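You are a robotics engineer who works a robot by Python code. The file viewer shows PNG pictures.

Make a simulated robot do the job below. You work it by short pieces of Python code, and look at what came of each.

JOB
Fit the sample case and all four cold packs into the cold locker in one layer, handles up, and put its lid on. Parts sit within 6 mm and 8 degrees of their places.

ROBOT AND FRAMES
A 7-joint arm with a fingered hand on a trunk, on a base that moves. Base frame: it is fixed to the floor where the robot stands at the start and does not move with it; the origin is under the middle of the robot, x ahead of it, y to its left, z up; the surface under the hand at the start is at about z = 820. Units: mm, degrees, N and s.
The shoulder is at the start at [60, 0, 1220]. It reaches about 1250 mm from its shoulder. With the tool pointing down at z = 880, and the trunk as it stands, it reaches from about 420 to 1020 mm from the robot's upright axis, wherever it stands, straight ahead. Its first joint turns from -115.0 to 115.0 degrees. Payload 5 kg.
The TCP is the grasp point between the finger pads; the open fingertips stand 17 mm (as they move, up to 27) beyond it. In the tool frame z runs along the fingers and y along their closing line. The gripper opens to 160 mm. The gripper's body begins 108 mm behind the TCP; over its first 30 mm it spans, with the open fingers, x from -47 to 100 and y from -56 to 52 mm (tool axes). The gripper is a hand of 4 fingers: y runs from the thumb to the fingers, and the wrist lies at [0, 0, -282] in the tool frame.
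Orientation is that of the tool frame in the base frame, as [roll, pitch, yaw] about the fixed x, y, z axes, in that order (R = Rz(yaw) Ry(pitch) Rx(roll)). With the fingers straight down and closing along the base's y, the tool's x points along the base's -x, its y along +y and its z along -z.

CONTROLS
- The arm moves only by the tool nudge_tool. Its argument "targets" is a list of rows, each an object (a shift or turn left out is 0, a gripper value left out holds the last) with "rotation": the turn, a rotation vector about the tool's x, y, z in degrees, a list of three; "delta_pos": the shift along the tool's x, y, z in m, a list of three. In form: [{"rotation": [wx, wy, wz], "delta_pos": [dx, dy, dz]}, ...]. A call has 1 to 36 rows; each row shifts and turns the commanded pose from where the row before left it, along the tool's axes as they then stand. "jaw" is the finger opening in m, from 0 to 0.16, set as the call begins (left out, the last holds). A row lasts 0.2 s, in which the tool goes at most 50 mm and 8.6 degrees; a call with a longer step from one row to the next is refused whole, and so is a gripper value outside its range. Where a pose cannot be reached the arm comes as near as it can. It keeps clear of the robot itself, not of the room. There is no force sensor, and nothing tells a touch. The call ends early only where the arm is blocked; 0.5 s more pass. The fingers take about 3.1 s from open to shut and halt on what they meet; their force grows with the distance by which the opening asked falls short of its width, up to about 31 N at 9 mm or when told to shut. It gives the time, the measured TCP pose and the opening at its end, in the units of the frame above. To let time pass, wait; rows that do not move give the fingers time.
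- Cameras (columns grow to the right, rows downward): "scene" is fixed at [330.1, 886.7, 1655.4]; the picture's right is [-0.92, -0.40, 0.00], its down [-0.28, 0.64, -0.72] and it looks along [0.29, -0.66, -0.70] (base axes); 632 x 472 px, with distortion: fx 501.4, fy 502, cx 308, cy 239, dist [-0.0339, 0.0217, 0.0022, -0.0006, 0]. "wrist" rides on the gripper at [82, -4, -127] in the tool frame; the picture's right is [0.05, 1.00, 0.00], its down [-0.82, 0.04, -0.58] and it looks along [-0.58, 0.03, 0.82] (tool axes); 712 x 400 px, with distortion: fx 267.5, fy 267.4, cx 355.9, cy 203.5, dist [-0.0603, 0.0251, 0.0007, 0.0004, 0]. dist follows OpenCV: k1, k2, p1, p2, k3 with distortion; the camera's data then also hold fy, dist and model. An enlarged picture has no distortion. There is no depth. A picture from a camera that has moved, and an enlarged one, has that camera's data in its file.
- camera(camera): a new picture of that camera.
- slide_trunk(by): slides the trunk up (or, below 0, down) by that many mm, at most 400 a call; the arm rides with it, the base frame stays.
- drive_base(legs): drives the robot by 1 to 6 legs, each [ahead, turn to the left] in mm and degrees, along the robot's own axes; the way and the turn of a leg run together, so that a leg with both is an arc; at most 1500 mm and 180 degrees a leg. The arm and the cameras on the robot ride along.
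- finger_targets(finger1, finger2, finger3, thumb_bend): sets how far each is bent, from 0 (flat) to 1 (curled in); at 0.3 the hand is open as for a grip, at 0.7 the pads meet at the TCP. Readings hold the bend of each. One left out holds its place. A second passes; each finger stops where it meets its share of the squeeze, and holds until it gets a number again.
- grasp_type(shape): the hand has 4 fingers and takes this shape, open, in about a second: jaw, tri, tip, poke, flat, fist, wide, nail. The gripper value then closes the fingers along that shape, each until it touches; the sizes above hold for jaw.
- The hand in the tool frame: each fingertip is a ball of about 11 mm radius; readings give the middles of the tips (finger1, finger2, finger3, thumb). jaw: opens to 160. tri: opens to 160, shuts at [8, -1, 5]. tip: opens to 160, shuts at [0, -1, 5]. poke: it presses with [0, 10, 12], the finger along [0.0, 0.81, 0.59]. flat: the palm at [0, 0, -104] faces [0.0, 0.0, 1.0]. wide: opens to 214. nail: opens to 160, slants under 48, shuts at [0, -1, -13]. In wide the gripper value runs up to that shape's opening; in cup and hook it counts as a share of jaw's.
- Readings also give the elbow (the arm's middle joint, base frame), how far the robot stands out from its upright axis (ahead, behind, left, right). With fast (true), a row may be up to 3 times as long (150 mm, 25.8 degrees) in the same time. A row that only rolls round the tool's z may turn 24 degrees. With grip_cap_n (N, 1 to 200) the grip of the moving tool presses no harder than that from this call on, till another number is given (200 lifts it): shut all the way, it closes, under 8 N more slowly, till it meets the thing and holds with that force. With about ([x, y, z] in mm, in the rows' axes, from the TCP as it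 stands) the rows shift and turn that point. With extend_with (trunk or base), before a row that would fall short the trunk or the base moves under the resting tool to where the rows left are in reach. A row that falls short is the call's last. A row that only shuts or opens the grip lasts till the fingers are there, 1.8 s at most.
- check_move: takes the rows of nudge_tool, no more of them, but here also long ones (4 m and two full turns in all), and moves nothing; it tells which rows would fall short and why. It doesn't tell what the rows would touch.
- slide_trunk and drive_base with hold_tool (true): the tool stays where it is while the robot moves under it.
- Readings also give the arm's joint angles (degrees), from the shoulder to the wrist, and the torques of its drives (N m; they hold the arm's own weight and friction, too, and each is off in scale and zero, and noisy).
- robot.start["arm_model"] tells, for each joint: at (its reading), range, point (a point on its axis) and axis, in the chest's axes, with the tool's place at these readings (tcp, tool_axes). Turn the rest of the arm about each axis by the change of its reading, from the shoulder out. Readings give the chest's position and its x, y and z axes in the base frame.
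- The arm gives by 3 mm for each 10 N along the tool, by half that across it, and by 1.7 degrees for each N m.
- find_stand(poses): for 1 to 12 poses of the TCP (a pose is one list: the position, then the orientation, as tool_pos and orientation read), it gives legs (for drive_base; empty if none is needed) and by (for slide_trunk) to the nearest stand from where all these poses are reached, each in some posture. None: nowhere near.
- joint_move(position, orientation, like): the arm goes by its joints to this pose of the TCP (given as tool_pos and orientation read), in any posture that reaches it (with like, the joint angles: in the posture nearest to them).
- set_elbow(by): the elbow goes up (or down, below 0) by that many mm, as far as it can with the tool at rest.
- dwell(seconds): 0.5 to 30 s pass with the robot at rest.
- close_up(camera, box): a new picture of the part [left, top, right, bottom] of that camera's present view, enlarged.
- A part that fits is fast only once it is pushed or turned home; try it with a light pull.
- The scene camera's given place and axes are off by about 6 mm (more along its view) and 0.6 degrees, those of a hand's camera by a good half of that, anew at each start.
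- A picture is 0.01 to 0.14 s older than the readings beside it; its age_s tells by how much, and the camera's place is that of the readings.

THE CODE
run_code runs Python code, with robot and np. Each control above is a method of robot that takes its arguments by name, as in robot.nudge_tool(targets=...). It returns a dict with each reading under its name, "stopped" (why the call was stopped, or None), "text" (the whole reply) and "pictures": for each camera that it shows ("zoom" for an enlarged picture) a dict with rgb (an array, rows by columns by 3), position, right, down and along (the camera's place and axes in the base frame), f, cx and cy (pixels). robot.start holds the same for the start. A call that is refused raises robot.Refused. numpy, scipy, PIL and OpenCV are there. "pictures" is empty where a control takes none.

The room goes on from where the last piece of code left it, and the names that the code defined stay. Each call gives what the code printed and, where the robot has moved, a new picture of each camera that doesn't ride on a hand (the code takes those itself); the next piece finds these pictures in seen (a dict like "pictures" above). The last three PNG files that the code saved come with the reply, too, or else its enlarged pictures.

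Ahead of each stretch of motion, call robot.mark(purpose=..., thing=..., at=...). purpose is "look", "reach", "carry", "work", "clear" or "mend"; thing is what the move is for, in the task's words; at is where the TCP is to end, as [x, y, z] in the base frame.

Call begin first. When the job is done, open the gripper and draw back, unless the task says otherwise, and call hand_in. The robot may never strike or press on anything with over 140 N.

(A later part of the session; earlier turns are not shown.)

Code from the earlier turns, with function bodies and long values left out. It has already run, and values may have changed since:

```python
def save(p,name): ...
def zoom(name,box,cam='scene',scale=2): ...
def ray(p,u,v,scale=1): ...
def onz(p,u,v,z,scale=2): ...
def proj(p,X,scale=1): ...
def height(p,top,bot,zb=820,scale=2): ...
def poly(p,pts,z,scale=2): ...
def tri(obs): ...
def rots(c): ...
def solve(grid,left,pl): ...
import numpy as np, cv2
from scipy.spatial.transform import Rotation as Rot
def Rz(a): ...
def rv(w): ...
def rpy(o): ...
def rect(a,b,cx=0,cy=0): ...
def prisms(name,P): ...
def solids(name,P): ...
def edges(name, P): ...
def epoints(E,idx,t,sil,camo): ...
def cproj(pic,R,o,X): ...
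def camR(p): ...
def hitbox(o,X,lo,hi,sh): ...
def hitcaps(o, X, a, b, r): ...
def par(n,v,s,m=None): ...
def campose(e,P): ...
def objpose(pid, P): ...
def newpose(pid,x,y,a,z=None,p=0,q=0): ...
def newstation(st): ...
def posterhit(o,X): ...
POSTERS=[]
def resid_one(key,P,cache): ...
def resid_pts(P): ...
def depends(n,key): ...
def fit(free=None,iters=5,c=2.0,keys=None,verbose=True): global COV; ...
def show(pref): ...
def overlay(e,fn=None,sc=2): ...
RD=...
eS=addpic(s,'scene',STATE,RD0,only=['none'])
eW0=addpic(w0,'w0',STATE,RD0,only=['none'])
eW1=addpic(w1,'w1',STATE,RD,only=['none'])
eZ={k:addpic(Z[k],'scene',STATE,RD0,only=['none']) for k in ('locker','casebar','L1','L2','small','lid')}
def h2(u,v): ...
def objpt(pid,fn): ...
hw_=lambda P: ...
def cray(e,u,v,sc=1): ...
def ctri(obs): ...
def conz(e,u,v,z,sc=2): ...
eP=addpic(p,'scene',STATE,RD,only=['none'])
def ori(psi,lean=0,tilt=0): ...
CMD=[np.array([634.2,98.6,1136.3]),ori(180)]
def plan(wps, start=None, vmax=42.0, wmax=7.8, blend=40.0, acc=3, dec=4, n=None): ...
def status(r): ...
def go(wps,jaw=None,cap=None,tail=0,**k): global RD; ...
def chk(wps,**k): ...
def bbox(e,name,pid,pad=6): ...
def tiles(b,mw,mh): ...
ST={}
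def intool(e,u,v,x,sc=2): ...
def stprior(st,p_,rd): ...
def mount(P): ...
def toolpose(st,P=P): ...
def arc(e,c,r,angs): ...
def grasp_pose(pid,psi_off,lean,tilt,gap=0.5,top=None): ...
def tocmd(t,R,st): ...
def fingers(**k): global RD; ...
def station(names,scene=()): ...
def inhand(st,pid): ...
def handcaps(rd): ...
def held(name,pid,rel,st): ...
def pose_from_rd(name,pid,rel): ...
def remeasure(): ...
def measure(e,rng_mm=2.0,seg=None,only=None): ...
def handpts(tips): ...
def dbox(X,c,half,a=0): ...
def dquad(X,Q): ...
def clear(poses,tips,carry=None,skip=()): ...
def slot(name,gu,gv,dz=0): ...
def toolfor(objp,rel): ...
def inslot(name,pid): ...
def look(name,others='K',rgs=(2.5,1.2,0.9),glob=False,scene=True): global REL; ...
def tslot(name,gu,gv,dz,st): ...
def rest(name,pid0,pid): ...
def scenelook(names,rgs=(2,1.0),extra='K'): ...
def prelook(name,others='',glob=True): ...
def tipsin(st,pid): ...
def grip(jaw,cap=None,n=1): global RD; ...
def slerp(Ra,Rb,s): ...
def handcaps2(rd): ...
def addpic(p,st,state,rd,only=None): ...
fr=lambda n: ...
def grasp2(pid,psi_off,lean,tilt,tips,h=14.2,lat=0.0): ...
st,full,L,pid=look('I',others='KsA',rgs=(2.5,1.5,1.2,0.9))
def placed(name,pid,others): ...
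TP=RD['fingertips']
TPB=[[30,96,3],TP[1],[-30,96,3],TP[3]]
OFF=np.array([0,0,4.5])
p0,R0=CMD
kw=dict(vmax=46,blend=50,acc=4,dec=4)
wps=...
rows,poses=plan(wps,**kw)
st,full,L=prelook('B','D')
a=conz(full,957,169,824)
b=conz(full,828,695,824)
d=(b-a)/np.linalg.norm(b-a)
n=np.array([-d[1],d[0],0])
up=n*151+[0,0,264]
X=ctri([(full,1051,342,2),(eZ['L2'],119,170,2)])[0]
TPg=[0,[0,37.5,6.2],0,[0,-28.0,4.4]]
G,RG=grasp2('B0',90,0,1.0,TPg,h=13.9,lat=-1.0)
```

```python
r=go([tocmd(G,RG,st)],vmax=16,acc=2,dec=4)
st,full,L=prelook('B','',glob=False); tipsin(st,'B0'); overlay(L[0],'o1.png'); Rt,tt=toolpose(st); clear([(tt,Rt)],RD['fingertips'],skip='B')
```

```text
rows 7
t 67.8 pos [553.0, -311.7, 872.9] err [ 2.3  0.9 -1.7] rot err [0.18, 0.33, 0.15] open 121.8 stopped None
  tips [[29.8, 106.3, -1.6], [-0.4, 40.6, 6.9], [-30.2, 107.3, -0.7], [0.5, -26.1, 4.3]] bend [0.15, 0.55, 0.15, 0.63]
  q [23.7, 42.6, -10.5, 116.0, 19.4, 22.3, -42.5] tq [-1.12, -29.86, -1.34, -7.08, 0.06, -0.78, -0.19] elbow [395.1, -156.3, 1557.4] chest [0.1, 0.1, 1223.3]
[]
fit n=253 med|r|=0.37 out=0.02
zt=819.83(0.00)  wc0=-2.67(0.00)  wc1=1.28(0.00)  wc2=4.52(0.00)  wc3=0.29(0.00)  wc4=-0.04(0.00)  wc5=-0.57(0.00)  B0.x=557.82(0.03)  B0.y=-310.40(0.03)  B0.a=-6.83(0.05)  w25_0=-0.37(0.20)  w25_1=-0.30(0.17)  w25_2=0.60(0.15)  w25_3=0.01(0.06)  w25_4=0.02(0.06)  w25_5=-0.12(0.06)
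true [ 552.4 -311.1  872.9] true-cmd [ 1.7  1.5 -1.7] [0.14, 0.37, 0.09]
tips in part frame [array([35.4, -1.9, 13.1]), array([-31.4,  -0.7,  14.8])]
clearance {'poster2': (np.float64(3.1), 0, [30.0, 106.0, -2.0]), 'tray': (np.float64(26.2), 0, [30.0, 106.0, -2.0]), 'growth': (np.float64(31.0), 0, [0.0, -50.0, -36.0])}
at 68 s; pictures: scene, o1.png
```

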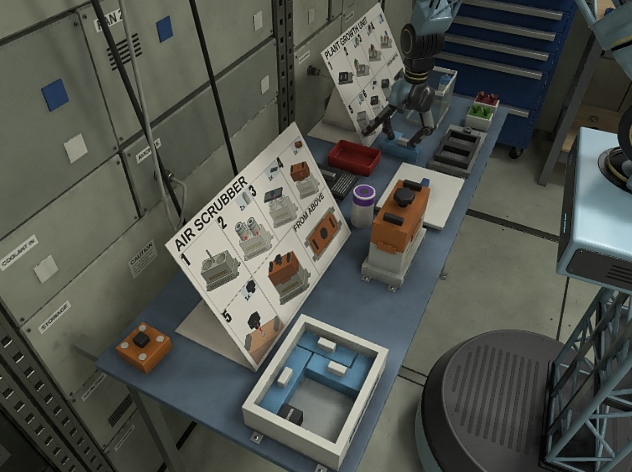

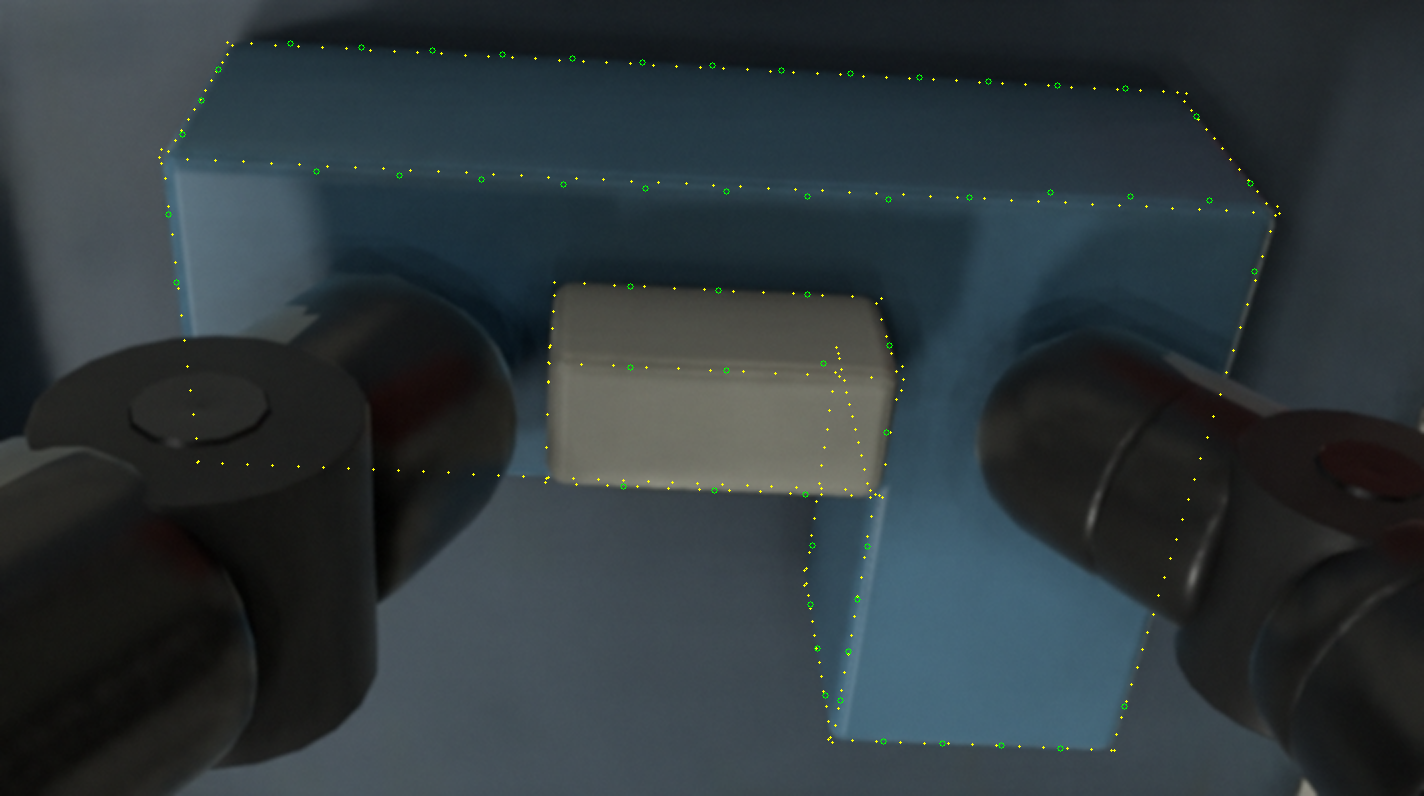

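```python
r=fingers(finger2=0.7,thumb_bend=0.7)
REL=inhand(st,'B0'); REL=(REL[0],REL[1]+[0,0,2])
st,full,L,pid=look('B',others='',scene=False); overlay(L[0],'o1.png')
OFF=np.array([0,0,4.5])
hov=toolfor(slot('B',3,3,80),REL); fin=toolfor(slot('B',0.5,0.5,0),REL); print(hov[0],fin[0],Rot.from_matrix(hov[1]).as_euler('xyz',degrees=True))
p0,R0=CMD
wps=[(p0+[-6,0,80],R0),(np.array([525,-200,1050.]),slerp(R0,hov[1],0.12)),(np.array([490,-40,1100.]),slerp(R0,hov[1],0.35)),(np.array([470,190,1095.]),slerp(R0,hov[1],0.7)),(hov[0]+OFF+[0,-50,50],hov[1]),(hov[0]+OFF,hov[1])]
kw=dict(vmax=42,wmax=8,blend=50,acc=4,dec=4)
rows,poses=plan(wps,**kw); print(len(rows)); clear([(p-OFF,R) for p,R in poses],RD['fingertips'],('B',REL)); clear([fin],RD['fingertips'],None,skip='B'); chk(wps,**kw)
```

```text
t 68.9 pos [551.6, -311.2, 876.1] err [0.9 1.4 1.5] rot err [0.02, -0.15, 0.25] open 116.0 stopped None
  tips [[29.8, 106.3, -1.6], [-0.3, 30.5, 11.0], [-30.2, 107.3, -0.7], [0.4, -20.3, 6.8]] bend [0.15, 0.59, 0.15, 0.69]
  q [24.0, 42.1, -10.2, 116.4, 19.5, 21.9, -42.8] tq [-1.79, -25.42, 0.23, -5.83, 0.29, -1.23, -0.16] elbow [389.8, -154.5, 1562.4] chest [-0.4, 0.4, 1223.2]
fit n=62 med|r|=0.32 out=0.02
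B21.x=558.63(0.56)  B21.y=-310.72(0.55)  B21.a=-6.69(0.11)  B21.z=819.67(0.53)  B21.p=0.18(0.13)  B21.q=-0.44(0.24)  w26_0=-0.27(0.50)  w26_1=0.44(0.50)  w26_2=-0.05(0.50)  w26_3=0.03(0.07)  w26_4=-0.01(0.07)  w26_5=0.02(0.07)
B: gap u 176.07 v 821.34  above floor -14.14  rot(u,v,z) [0.5, -0.16, -93.13]
true-cmd [1.1 0.9 1.6] [-0.01, -0.15, 0.24] | top in tool [ 1.7  5.9 23.1] tips [array([24.4, -2. , 12.5]), array([-26.4,  -1.1,  15.9])]
[437.9 510.5 970.4] [435.5 513.1 890.4] [179.1   0.5 176.2]
28
clearance {'poster2': (np.float64(7.3), 0, [30.0, 106.0, -2.0]), 'tray': (np.float64(30.4), 0, [30.0, 106.0, -2.0]), 'growth': (np.float64(29.0), 2, [-16.0, -48.0, 56.0]), 'D': (np.float64(39.1), 0, [19.0, -48.0, 56.0]), 'knob': (np.float64(26.9), 15, [-16.0, -48.0, 56.0]), 'K': (np.float64(21.0), 27, [2.0, 59.0, 57.0]), 'A': (np.float64(31.4), 27, [-16.0, -48.0, 56.0])}
clearance {'A': (np.float64(21.2), 0, [0.0, -20.0, 7.0]), 'K': (np.float64(2.7), 0, [-0.0, 52.0, -14.0])}
28 every row is in reach
fingertips at the last pose, as now bent (base frame): [[415.0, 620.0, 972.0], [440.0, 541.0, 959.0], [475.0, 616.0, 973.0], [437.0, 491.0, 962.0]]
at 69 s; pictures: scene, o1.png
```

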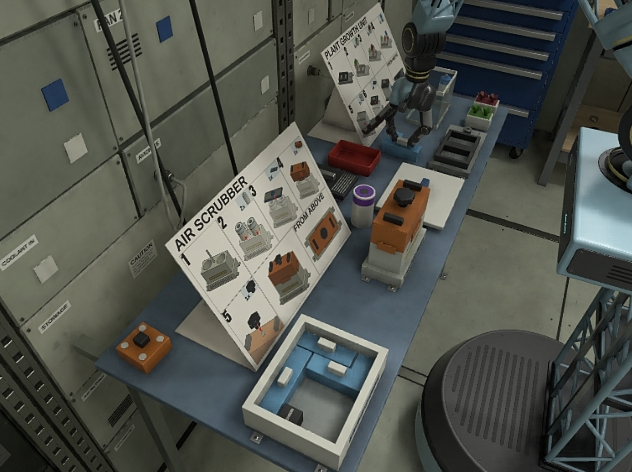

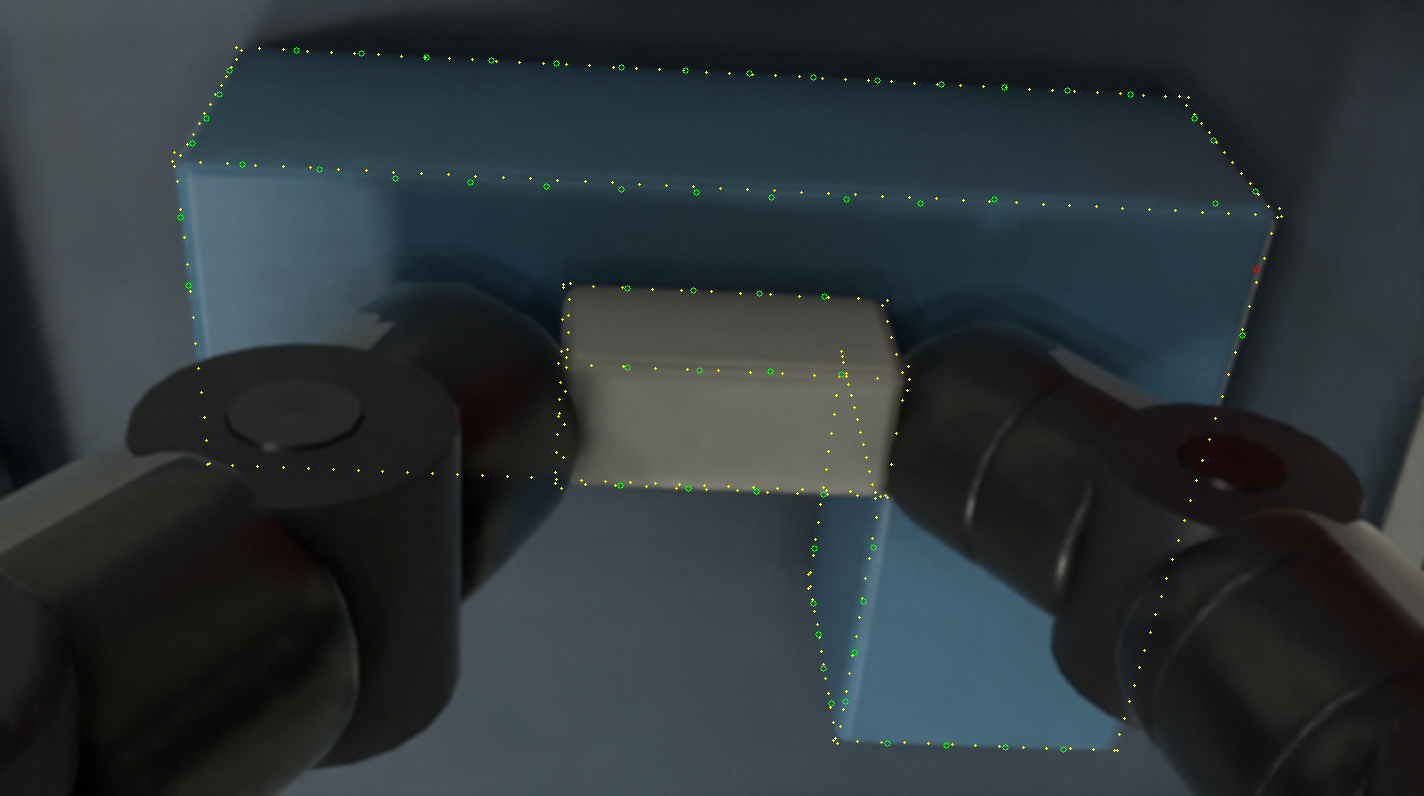

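```python
robot.mark(purpose='carry',thing='far L-shaped cold pack',at=fin[0].round(0).tolist())
wps[2]=(wps[2][0]+[0,0,8],wps[2][1]); wps[3]=(wps[3][0]+[0,0,8],wps[3][1])
r=go(wps,**kw)
st,full,L,pid=look('B',others='KIA',rgs=(5,3,2,1.2,0.9))
overlay(full,'o1.png');overlay(L[0],'o2.png');overlay(L[-1],'o3.png');print(len(L))
```

```text
rows 28
t 75.0 pos [438.5, 512.4, 969.9] err [ 0.6  1.9 -5. ] rot err [-0.18, 0.07, 0.28] open 114.0 stopped None
  tips [[29.8, 106.3, -1.6], [-0.4, 32.8, 13.7], [-30.2, 107.3, -0.7], [-0.1, -18.4, 7.8]] bend [0.15, 0.57, 0.15, 0.7]
  q [-43.9, 36.7, 12.3, 108.3, -12.5, 35.4, -22.5] tq [-1.02, -35.24, 3.3, -10.55, 0.13, -0.4, -0.18] elbow [294.3, 239.7, 1592.6] chest [0.6, 0.2, 1223.2]
[]
fit n=269 med|r|=0.40 out=0.03
B22.x=436.65(0.07)  B22.y=516.28(0.09)  B22.a=86.42(0.07)  B22.z=910.32(0.17)  B22.p=-5.42(0.18)  B22.q=1.07(0.12)  w27_0=0.00(0.09)  w27_1=-0.15(0.19)  w27_2=-0.38(0.09)  w27_3=-0.07(0.04)  w27_4=0.07(0.02)  w27_5=-0.06(0.02)
B: gap u 2.98 v 3.51  above floor 76.50  rot(u,v,z) [-5.47, 0.73, -0.02]
true-cmd [ 0.7  1.4 -4.6] [-0.08, 0.11, 0.2] | top in tool [ 1.9  7.1 26.7] tips [array([24.1, -2.1, 15.7]), array([-27.4,  -1.7,  16. ])]
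7
at 75 s; pictures: scene, o1.png, o2.png, o3.png
```

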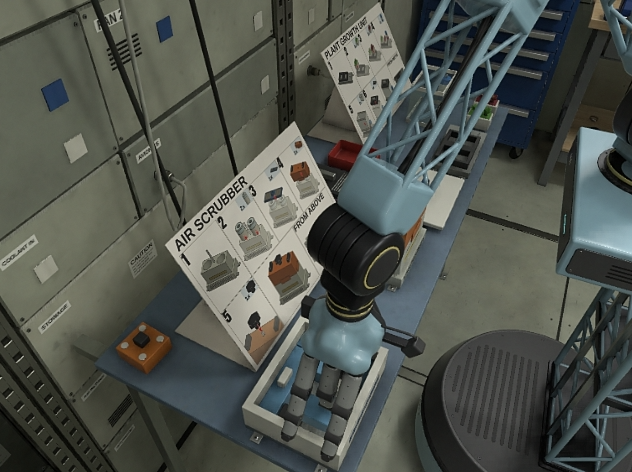

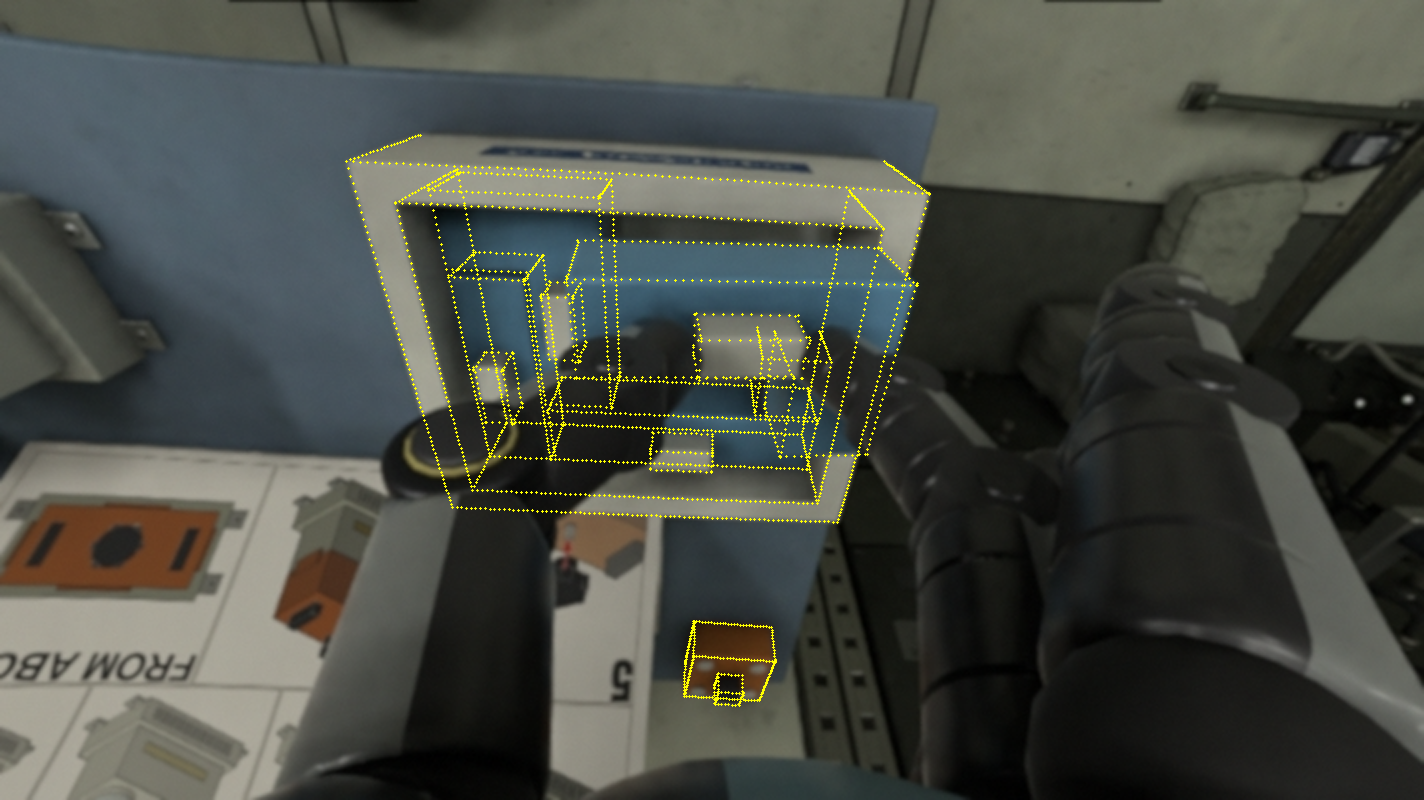

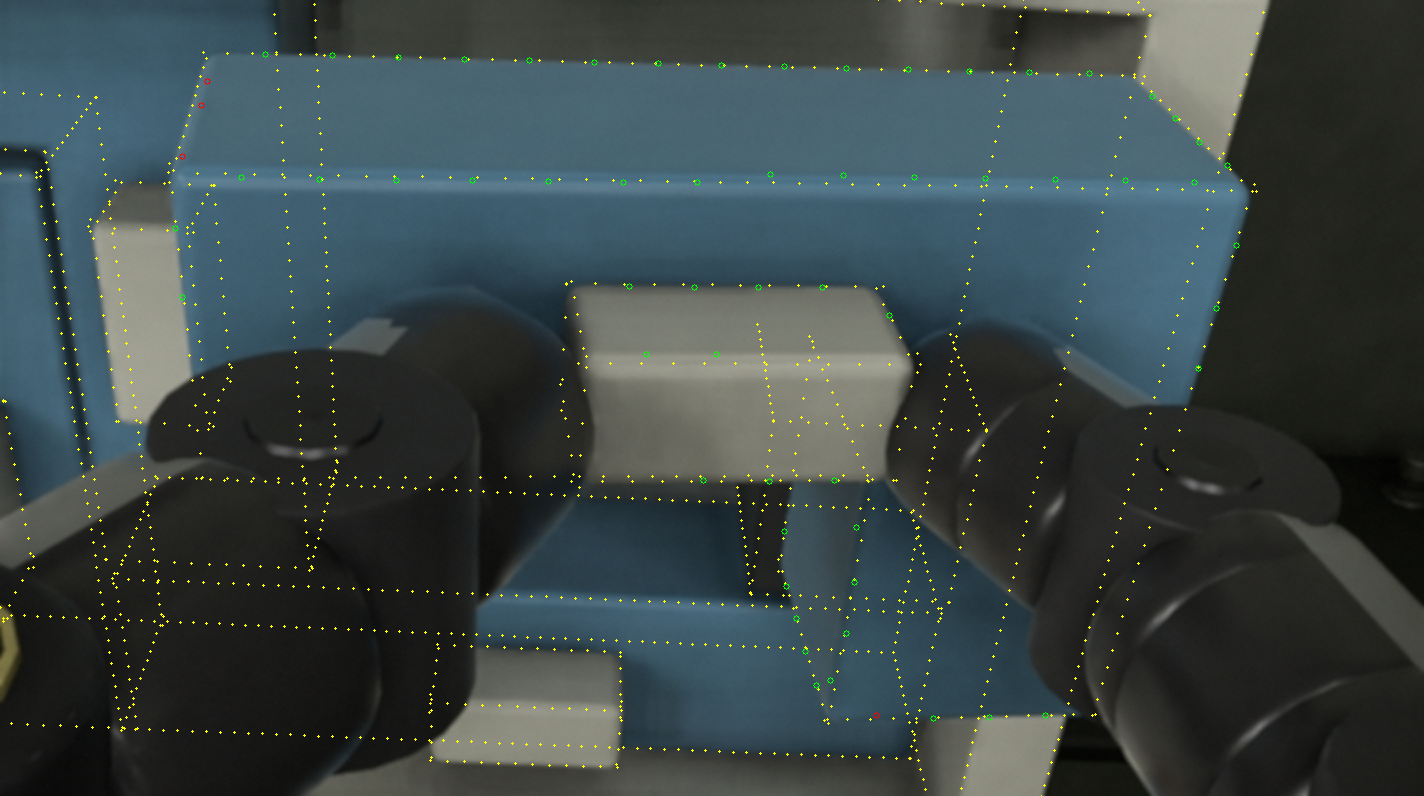

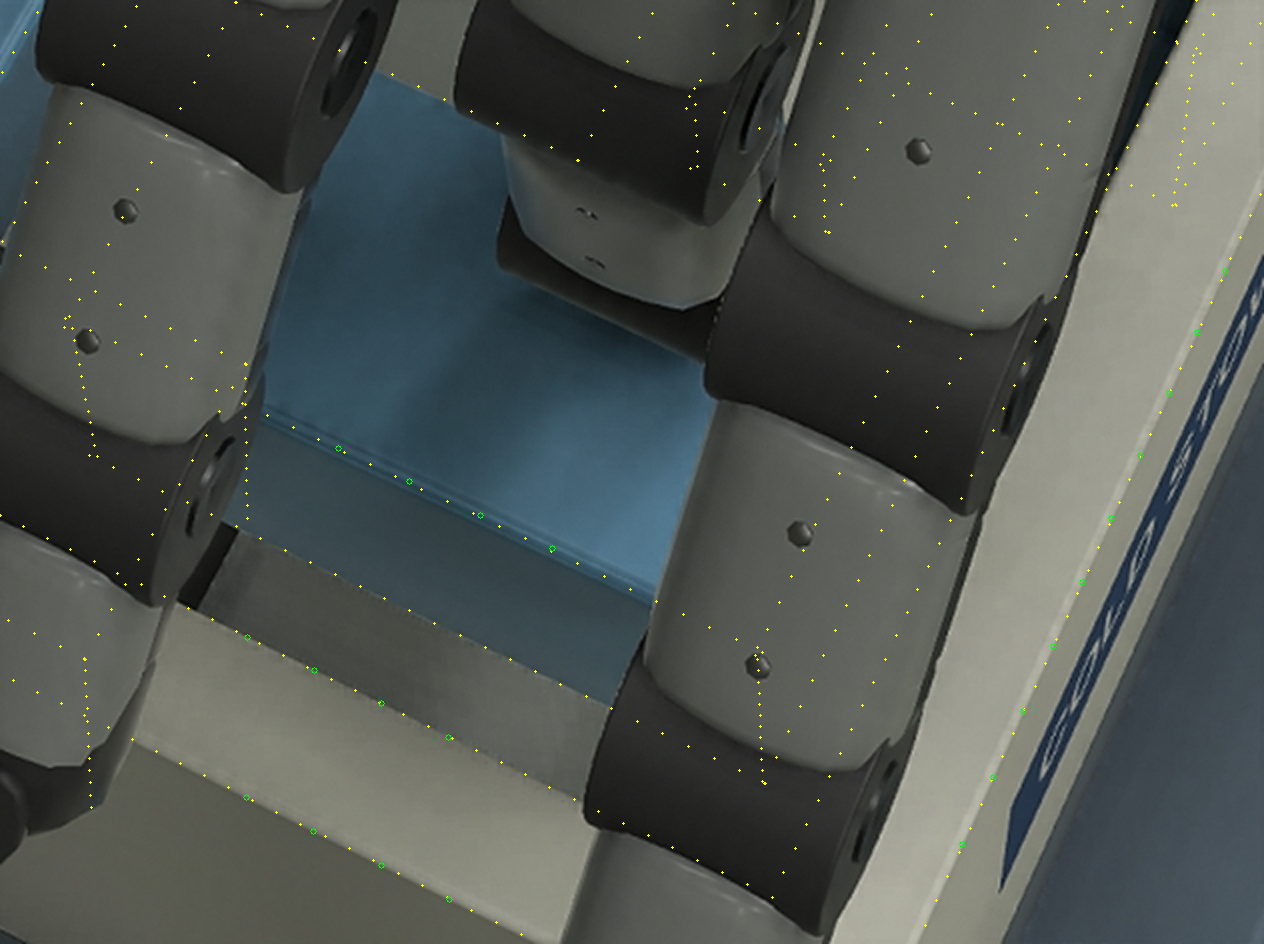

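```python
fin=toolfor(slot('B',0.5,0.5,0),REL); clear([fin],RD['fingertips'],None,skip='B')
wps=[tslot('B',3.6,4.2,72,st),tslot('B',3.3,3.6,54,st),tslot('B',1.8,1.9,39.5,st)]
r=go(wps,vmax=9,wmax=3.5,blend=4,acc=2,dec=3)
st,full,L,pid=look('B',others='KIA',rgs=(2.5,1.5,1.2,0.9))
overlay(full,'o1.png');overlay(L[0],'o2.png');None
```

```text
clearance {'A': (np.float64(20.3), 0, [-0.0, -18.0, 8.0]), 'K': (np.float64(6.5), 0, [-0.0, -23.0, -1.0])}
rows 8
t 76.8 pos [436.8, 507.9, 931.6] err [ 1.1  1.4 -5.6] rot err [-0.07, -0.14, 0.13] open 114.0 stopped None
  tips [[29.8, 106.3, -1.6], [-0.4, 32.8, 13.7], [-30.2, 107.3, -0.7], [-0.1, -18.4, 7.8]] bend [0.15, 0.57, 0.15, 0.7]
  q [-42.3, 38.3, 12.5, 113.0, -12.8, 23.8, -23.2] tq [-1.05, -34.77, 3.11, -9.59, -0.02, -0.66, -0.14] elbow [308.1, 240.3, 1585.1] chest [0.6, 0.3, 1223.2]
[]
fit n=259 med|r|=0.61 out=0.01
B23.x=436.29(0.15)  B23.y=517.89(0.13)  B23.a=86.30(0.10)  B23.z=873.25(0.20)  B23.p=-0.05(0.24)  B23.q=-0.26(0.15)  w28_0=-0.35(0.05)  w28_1=0.66(0.16)  w28_2=0.47(0.06)  w28_3=-0.01(0.03)  w28_4=-0.08(0.02)  w28_5=-0.01(0.02)
B: gap u 2.52 v 1.92  above floor 39.44  rot(u,v,z) [-0.03, -0.26, -0.14]
true-cmd [ 1.   1.3 -4.4] [-0.04, -0.14, 0.07] | top in tool [ 1.8  7.2 26.9] tips [array([24. , -1.9, 16. ]), array([-27.5,  -1.6,  16.2])]
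at 77 s; pictures: scene, o1.png, o2.png
```

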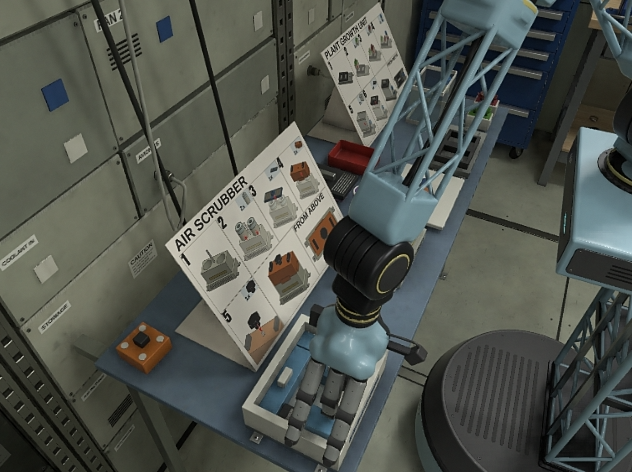

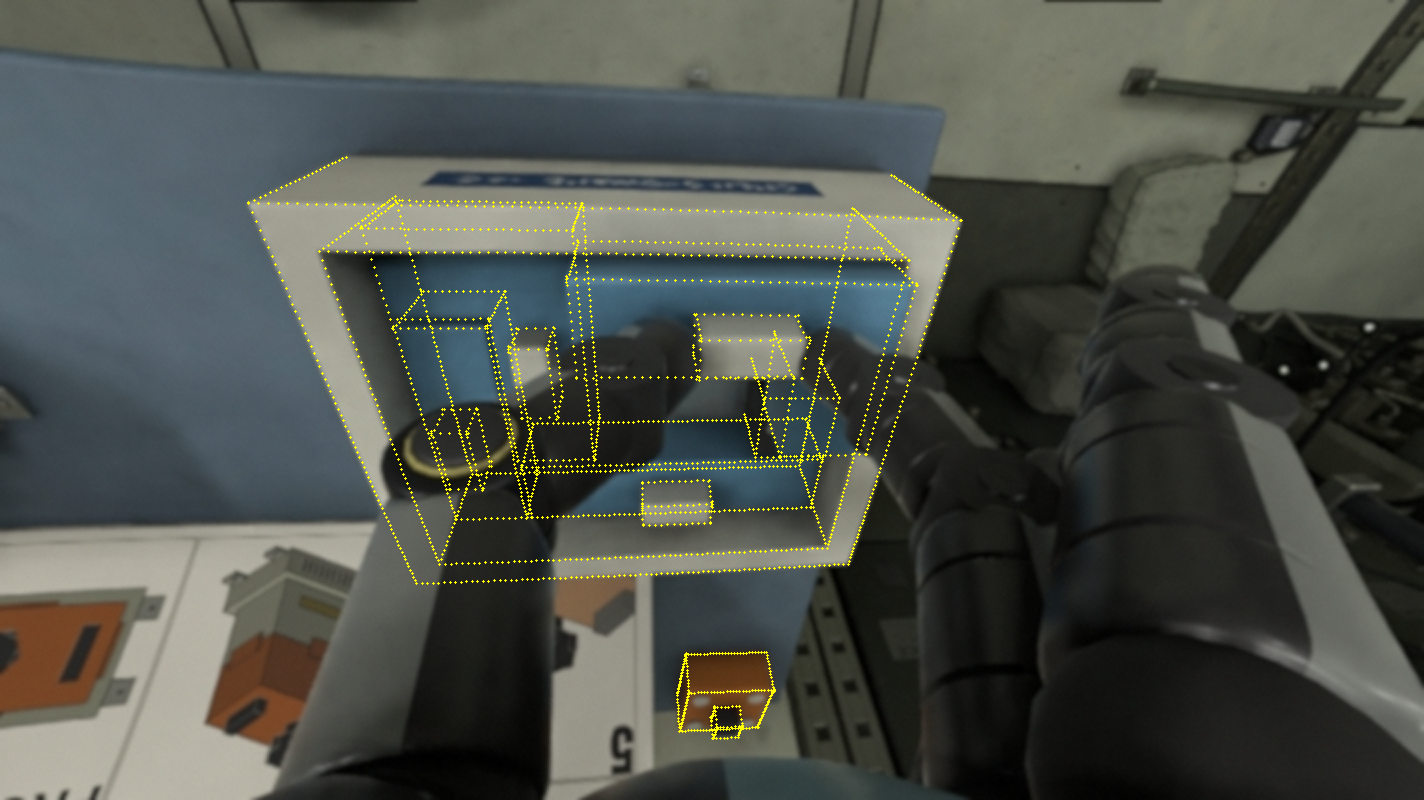

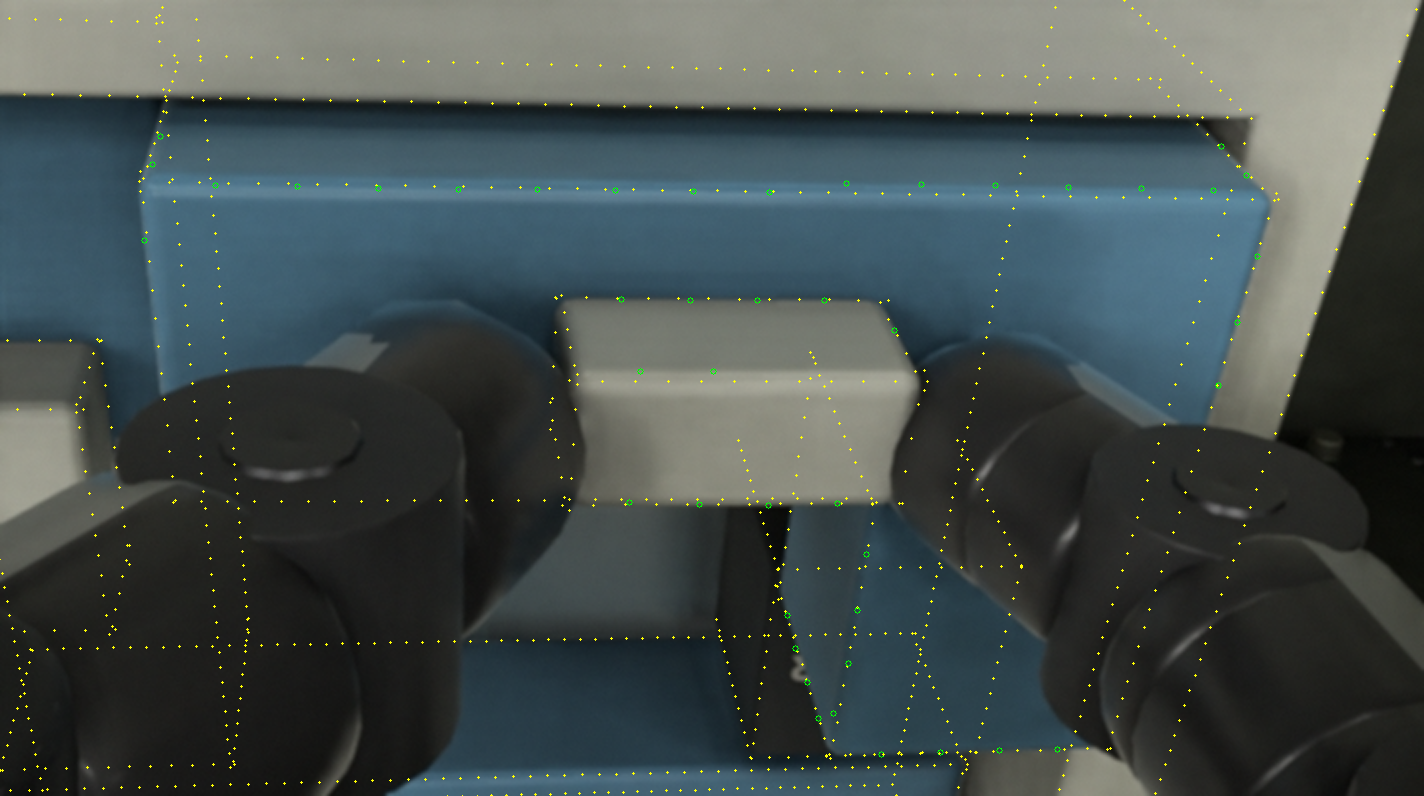

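```python
r=go([tslot('B',0.9,1.6,38,st),tslot('B',0.9,1.5,30,st),tslot('B',0.7,0.8,3,st)],vmax=6.5,blend=1.5,acc=3,dec=2)
st,full,L,pid=look('B',others='KIA',rgs=(2.5,1.5,1.2,0.9))
overlay(full,'o1.png');overlay(L[0],'o2.png');None
```

```text
rows 8
t 78.9 pos [435.9, 510.5, 896.7] err [ 1.7  2.8 -4.1] rot err [-0.12, -0.39, -0.01] open 114.0 stopped None
  tips [[29.8, 106.3, -1.6], [-0.4, 32.8, 13.7], [-30.2, 107.3, -0.7], [-0.1, -18.4, 7.8]] bend [0.15, 0.57, 0.15, 0.7]
  q [-43.6, 41.8, 11.1, 112.6, -13.7, 20.6, -22.3] tq [-1.01, -35.66, 2.99, -9.02, 0.06, -0.58, -0.17] elbow [315.3, 257.8, 1565.8] chest [0.6, 0.3, 1223.2]
[]
fit n=223 med|r|=0.66 out=0.00
B24.x=434.59(1.04)  B24.y=519.20(0.72)  B24.a=86.22(0.32)  B24.z=836.89(1.43)  B24.p=0.15(0.35)  B24.q=-0.11(0.21)  w29_0=0.23(0.04)  w29_1=0.28(0.15)  w29_2=1.34(0.05)  w29_3=-0.07(0.03)  w29_4=-0.00(0.02)  w29_5=-0.04(0.02)
B: gap u 0.74 v 0.73  above floor 3.07  rot(u,v,z) [0.16, -0.1, -0.22]
true-cmd [ 0.9  1.3 -4.3] [-0.16, -0.38, -0.07] | top in tool [ 1.9  7.2 27. ] tips [array([24. , -1.9, 16. ]), array([-27.5,  -1.6,  16.4])]
at 79 s; pictures: scene, o1.png, o2.png
```

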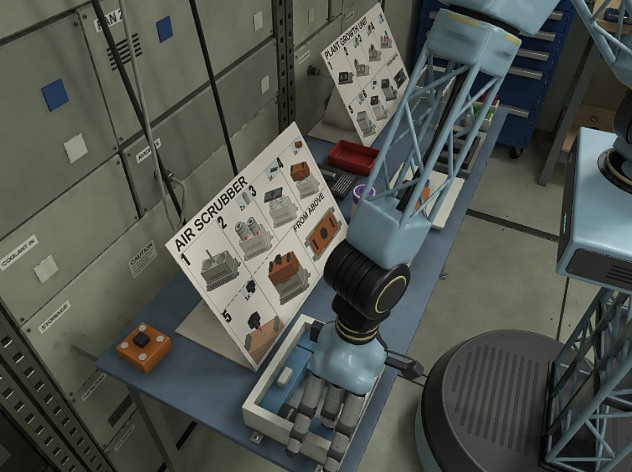

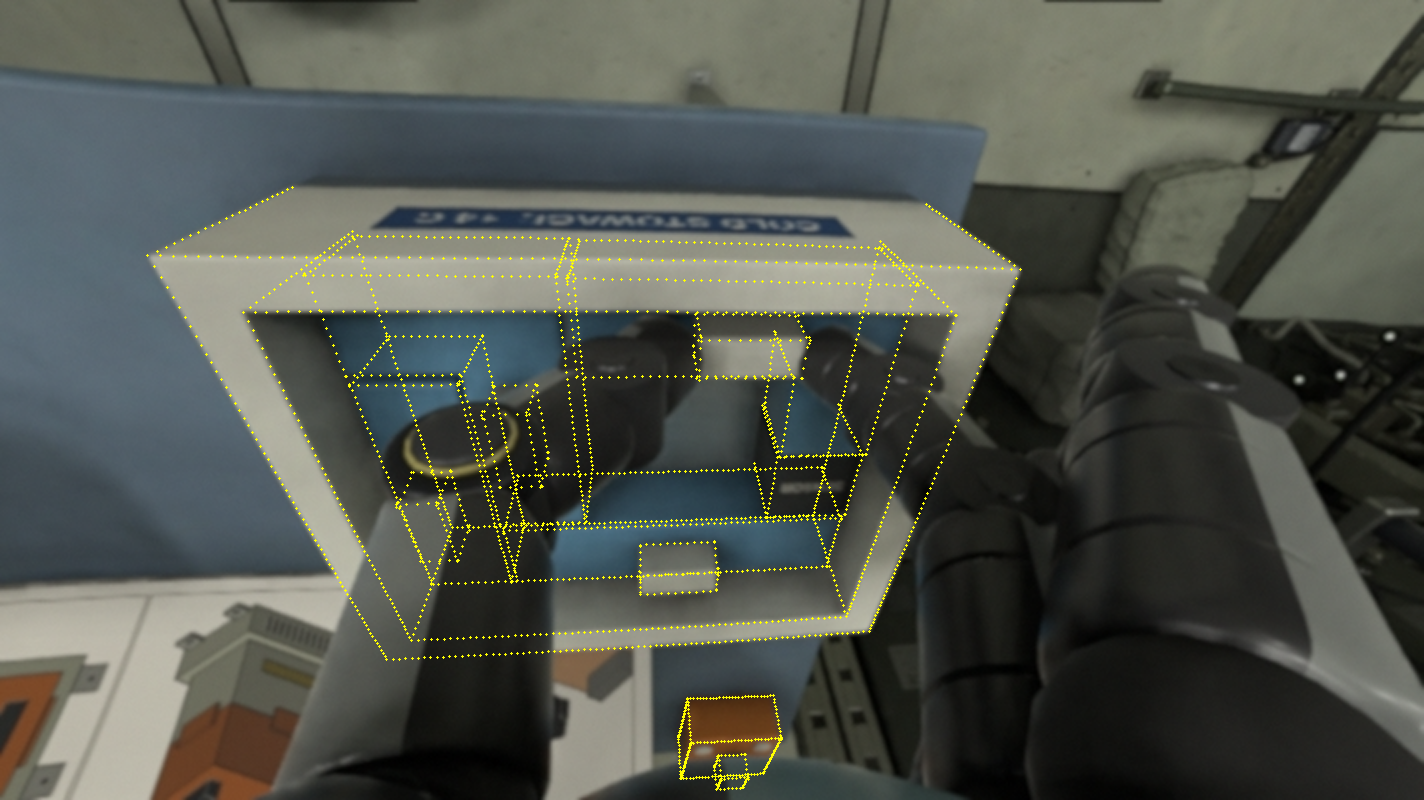

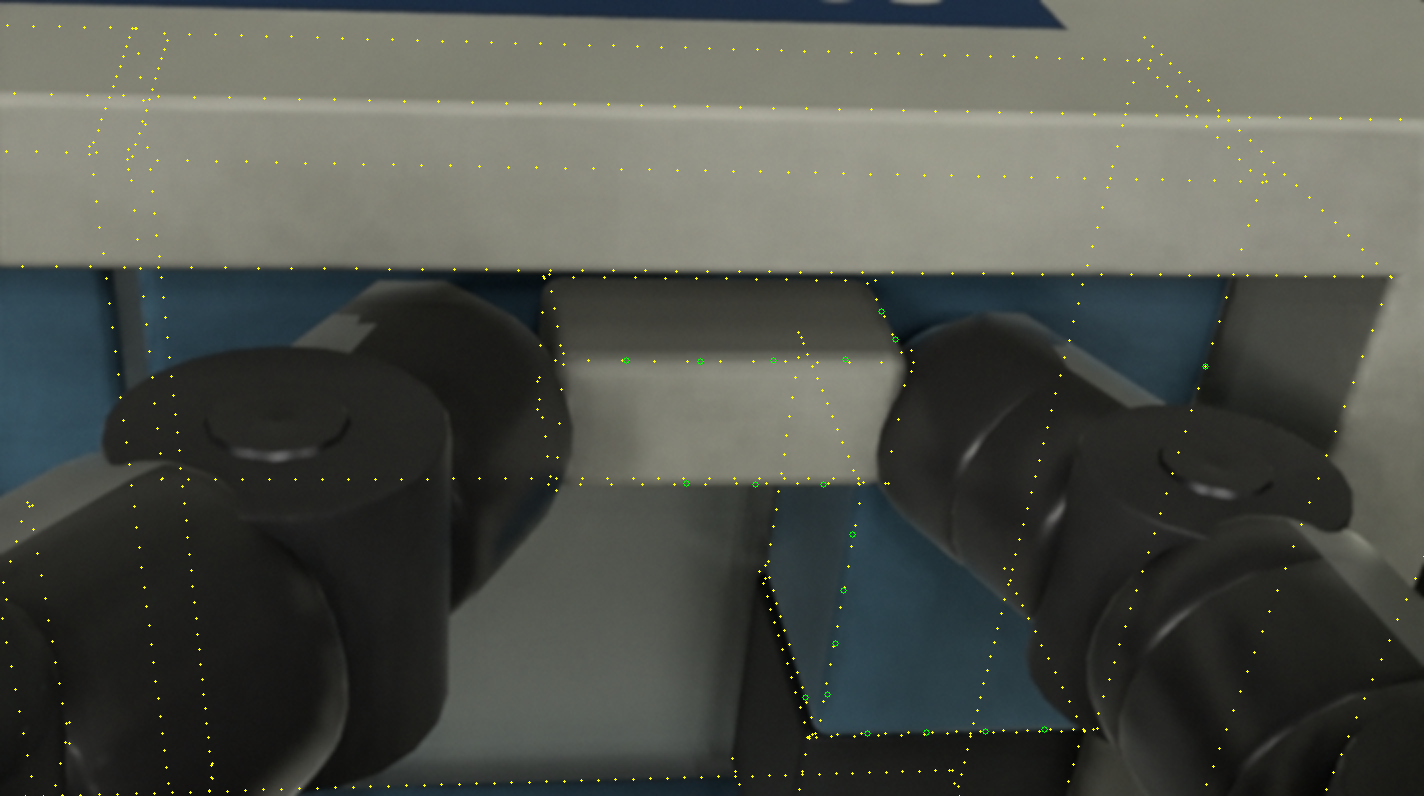

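```python
r=go([(CMD[0]+[0,0,-3.3],CMD[1])],n=2)
robot.mark(purpose='clear',thing='far L-shaped cold pack',at=[440,510,990])
r=fingers(finger2=0.56,thumb_bend=0.635,finger1=0.0,finger3=0.0)
st,full,L=placed('B',pid,'IA'); overlay(L[0],'o1.png')
TP=RD['fingertips']
G,RG=grasp2('O0',180,0,1.0,TP); print(G); clear([(G+[0,0,z],RG) for z in (0,30,60,90)],TP,skip='O')
OFF=np.array([-1,-1,4.5]); p0,R0=CMD
wps=[(p0+[0,0,64],R0),(np.array([560,555,975.]),slerp(R0,RG,0.4)),(np.array([760,556,965.]),RG),(G+[0,0,66]+OFF,RG),(G+[0,0,32]+OFF,RG)]
kw=dict(vmax=42,blend=36,acc=4,dec=4)
rows,poses=plan(wps,**kw); print(len(rows)); clear([(p-OFF,R) for p,R in poses[2:]],TP); print([ (p-p0).round(0) for p,R in poses[:4]]); chk(wps+[(G+OFF,RG)],**kw)
```

```text
rows 2
t 79.7 pos [434.6, 508.7, 892.9] err [ 0.4  1.  -4.6] rot err [-0.12, -0.39, -0.01] open 113.7 stopped None
  tips [[29.8, 106.3, -1.6], [0.0, 32.3, 14.8], [-30.2, 107.3, -0.7], [-0.1, -18.4, 7.8]] bend [0.15, 0.57, 0.15, 0.7]
  q [-43.7, 42.0, 10.9, 112.8, -13.7, 20.3, -22.2] tq [-0.8, -34.36, 3.58, -8.51, 0.14, -0.36, -0.23] elbow [318.3, 258.2, 1563.6] chest [-0.3, 0.4, 1223.5]
[]
t 81.0 pos [434.5, 509.3, 891.7] err [ 0.3  1.6 -5.8] rot err [-0.19, 0.11, -0.01] open 127.7 stopped None
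  tips [[30.1, 112.5, -4.3], [0.2, 39.2, 6.7], [-30.4, 113.0, -5.2], [0.1, -27.1, 3.7]] bend [0.11, 0.55, 0.11, 0.63]
  q [-43.3, 42.3, 11.4, 112.4, -13.6, 20.9, -22.5] tq [-0.69, -34.73, 3.37, -8.29, 0.08, -0.49, -0.23] elbow [321.9, 257.0, 1561.9] chest [-0.5, 0.4, 1223.4]
fit n=696 med|r|=0.55 out=0.04
B: gap u 0.14 v 1.76  above floor 0.00  rot(u,v,z) [0.0, 0.0, -0.27]
I: gap u 0.25 v 1.75  above floor 0.00  rot(u,v,z) [0.0, 0.0, 0.16]
A: gap u 1.04 v 0.30  above floor 0.00  rot(u,v,z) [0.0, 0.0, 0.0]
tips in part frame [array([30.7, -0.8, 22.7]), array([-35.5,  -1.1,  18.6])]
[824.8 515.6 871.7]
clearance {'poster1': (np.float64(8.7), 2, [35.0, -42.0, -150.0])}
16
clearance {'K': (np.float64(35.3), 0, [0.0, -27.0, 4.0]), 'poster1': (np.float64(5.3), 7, [0.0, -64.0, -54.0]), 'O': (np.float64(23.5), 13, [0.0, 39.0, 7.0])}
[array([0., 0., 7.]), array([ 0.,  0., 25.]), array([ 4.,  2., 49.]), array([26., 10., 66.])]
17 every row is in reach
fingertips at the last pose, as now bent (base frame): [[811.0, 632.0, 877.0], [830.0, 556.0, 865.0], [870.0, 624.0, 878.0], [821.0, 490.0, 867.0]]
at 81 s; pictures: scene, o1.png
```

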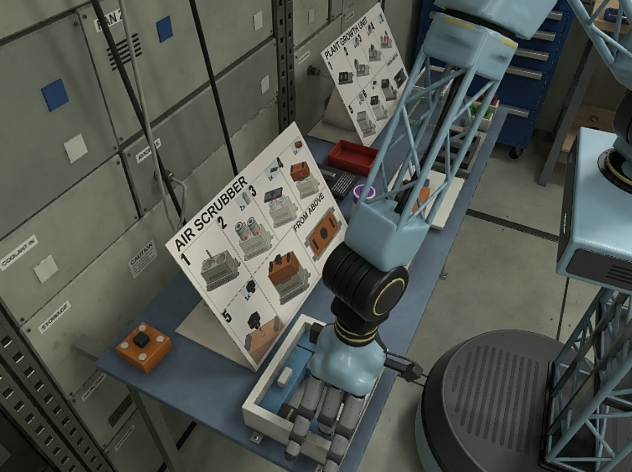

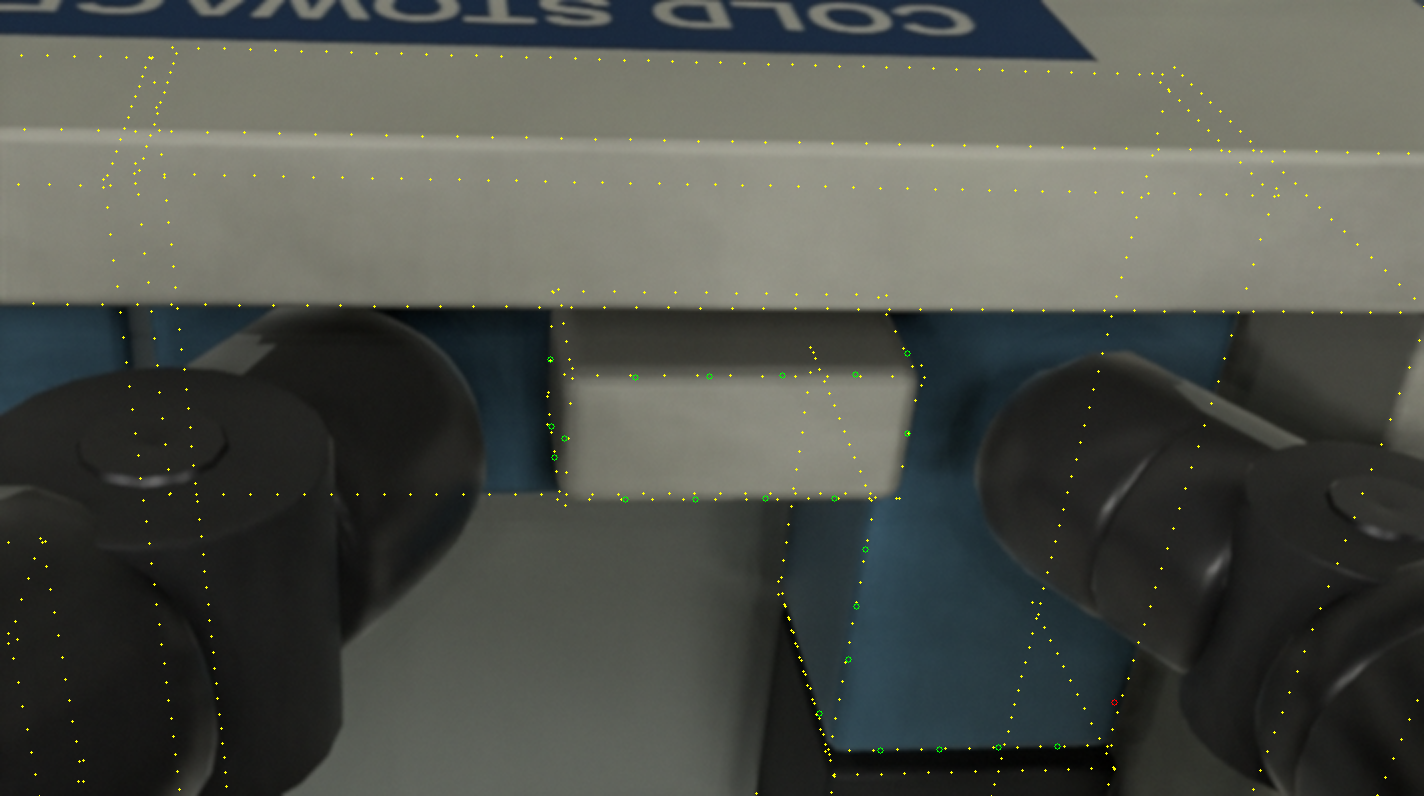

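```python
G,RG=grasp2('O0',180,-4,1.0,TP)
wps=[(p0+[0,0,64],R0),(np.array([560,572,972.]),slerp(R0,RG,0.4)),(np.array([760,584,955.]),RG),(G+[2,26,58]+OFF,RG),(G+[0,2,32]+OFF,RG)]
rows,poses=plan(wps,**kw); print(len(rows)); clear([(p-OFF,R) for p,R in poses[2:]],TP); clear([(G+[0,0,z],RG) for z in (0,15,30)],TP,skip='O'); chk(wps+[(G+OFF,RG)],**kw)
```

```text
17
clearance {'B': (np.float64(38.7), 0, [0.0, -27.0, 4.0]), 'K': (np.float64(32.9), 0, [0.0, -27.0, 4.0]), 'poster1': (np.float64(28.9), 11, [35.0, -42.0, -150.0]), 'O': (np.float64(23.0), 14, [0.0, -27.0, 4.0])}
clearance {'poster1': (np.float64(30.4), 2, [35.0, -42.0, -150.0])}
17 every row is in reach
fingertips at the last pose, as now bent (base frame): [[811.0, 632.0, 879.0], [830.0, 556.0, 865.0], [871.0, 624.0, 876.0], [821.0, 490.0, 867.0]]
at 81 s; pictures: scene
```

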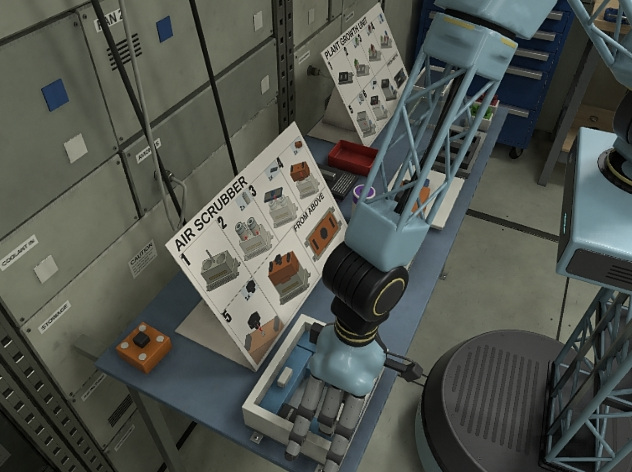

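```python
print(ctri([(ST['w20']['full'],775,691,2),(ST['w21']['full'],770,733,2),(eS,63,329,1)]))
print('avionics',ctri([(eS,149,150,1),(eW0,419,350,1)]),'cable plug',ctri([(eP,312,228,2),(eW1,813,612,2)]),'cable low',ctri([(eP,345,415,2),(eW0,452,262,1)]))
```

```text
(array([984.2, 550.7, 869.5]), [8.3, 7.0, 15.1])
avionics (array([ 981.9,  216.9, 1048.8]), [0.8, 0.8]) cable plug (array([959.8, 202.8, 983.5]), [1.7, 1.7]) cable low (array([898.3, 284.7, 922.8]), [7.8, 7.8])
at 81 s; pictures: none, as the robot has not moved
```

```python
robot.mark(purpose='reach',thing='sample case',at=G.round(0).tolist())
r=go(wps,**kw)
st,full,L=prelook('O',''); overlay(full,'o1.png');overlay(L[0],'o2.png');None
```

```text
rows 17
t 84.8 pos [826.1, 518.4, 903.7] err [ 2.   1.8 -4.5] rot err [0.13, 0.18, 0.12] open 140.2 stopped None
  tips [[29.8, 123.9, -14.1], [0.2, 39.2, 6.7], [-30.5, 125.3, -14.6], [0.1, -27.1, 3.7]] bend [0.01, 0.56, 0.0, 0.63]
  q [-28.9, 74.8, 13.5, 37.7, -10.1, 70.6, -45.5] tq [-0.99, -49.93, 3.39, -14.42, 0.24, -0.1, -0.22] elbow [486.4, 246.0, 1309.7] chest [-0.3, 0.5, 1223.8]
[]
fit n=6231 med|r|=0.38 out=0.01
zt=819.85(1.03)  wc0=-2.70(0.12)  wc1=1.38(0.66)  wc2=4.38(0.80)  wc3=0.30(0.02)  wc4=-0.05(0.02)  wc5=-0.56(0.02)  O0.x=825.72(0.20)  O0.y=522.77(0.19)  O0.a=-8.34(0.07)  w31_0=0.09(0.29)  w31_1=0.44(0.26)  w31_2=0.03(0.18)  w31_3=0.07(0.06)  w31_4=0.06(0.06)  w31_5=-0.02(0.06)
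true [825.5 518.6 902.7] true-cmd [ 1.4  2.  -5.6] [0.09, 0.19, 0.18]
at 85 s; pictures: scene, o1.png, o2.png
```

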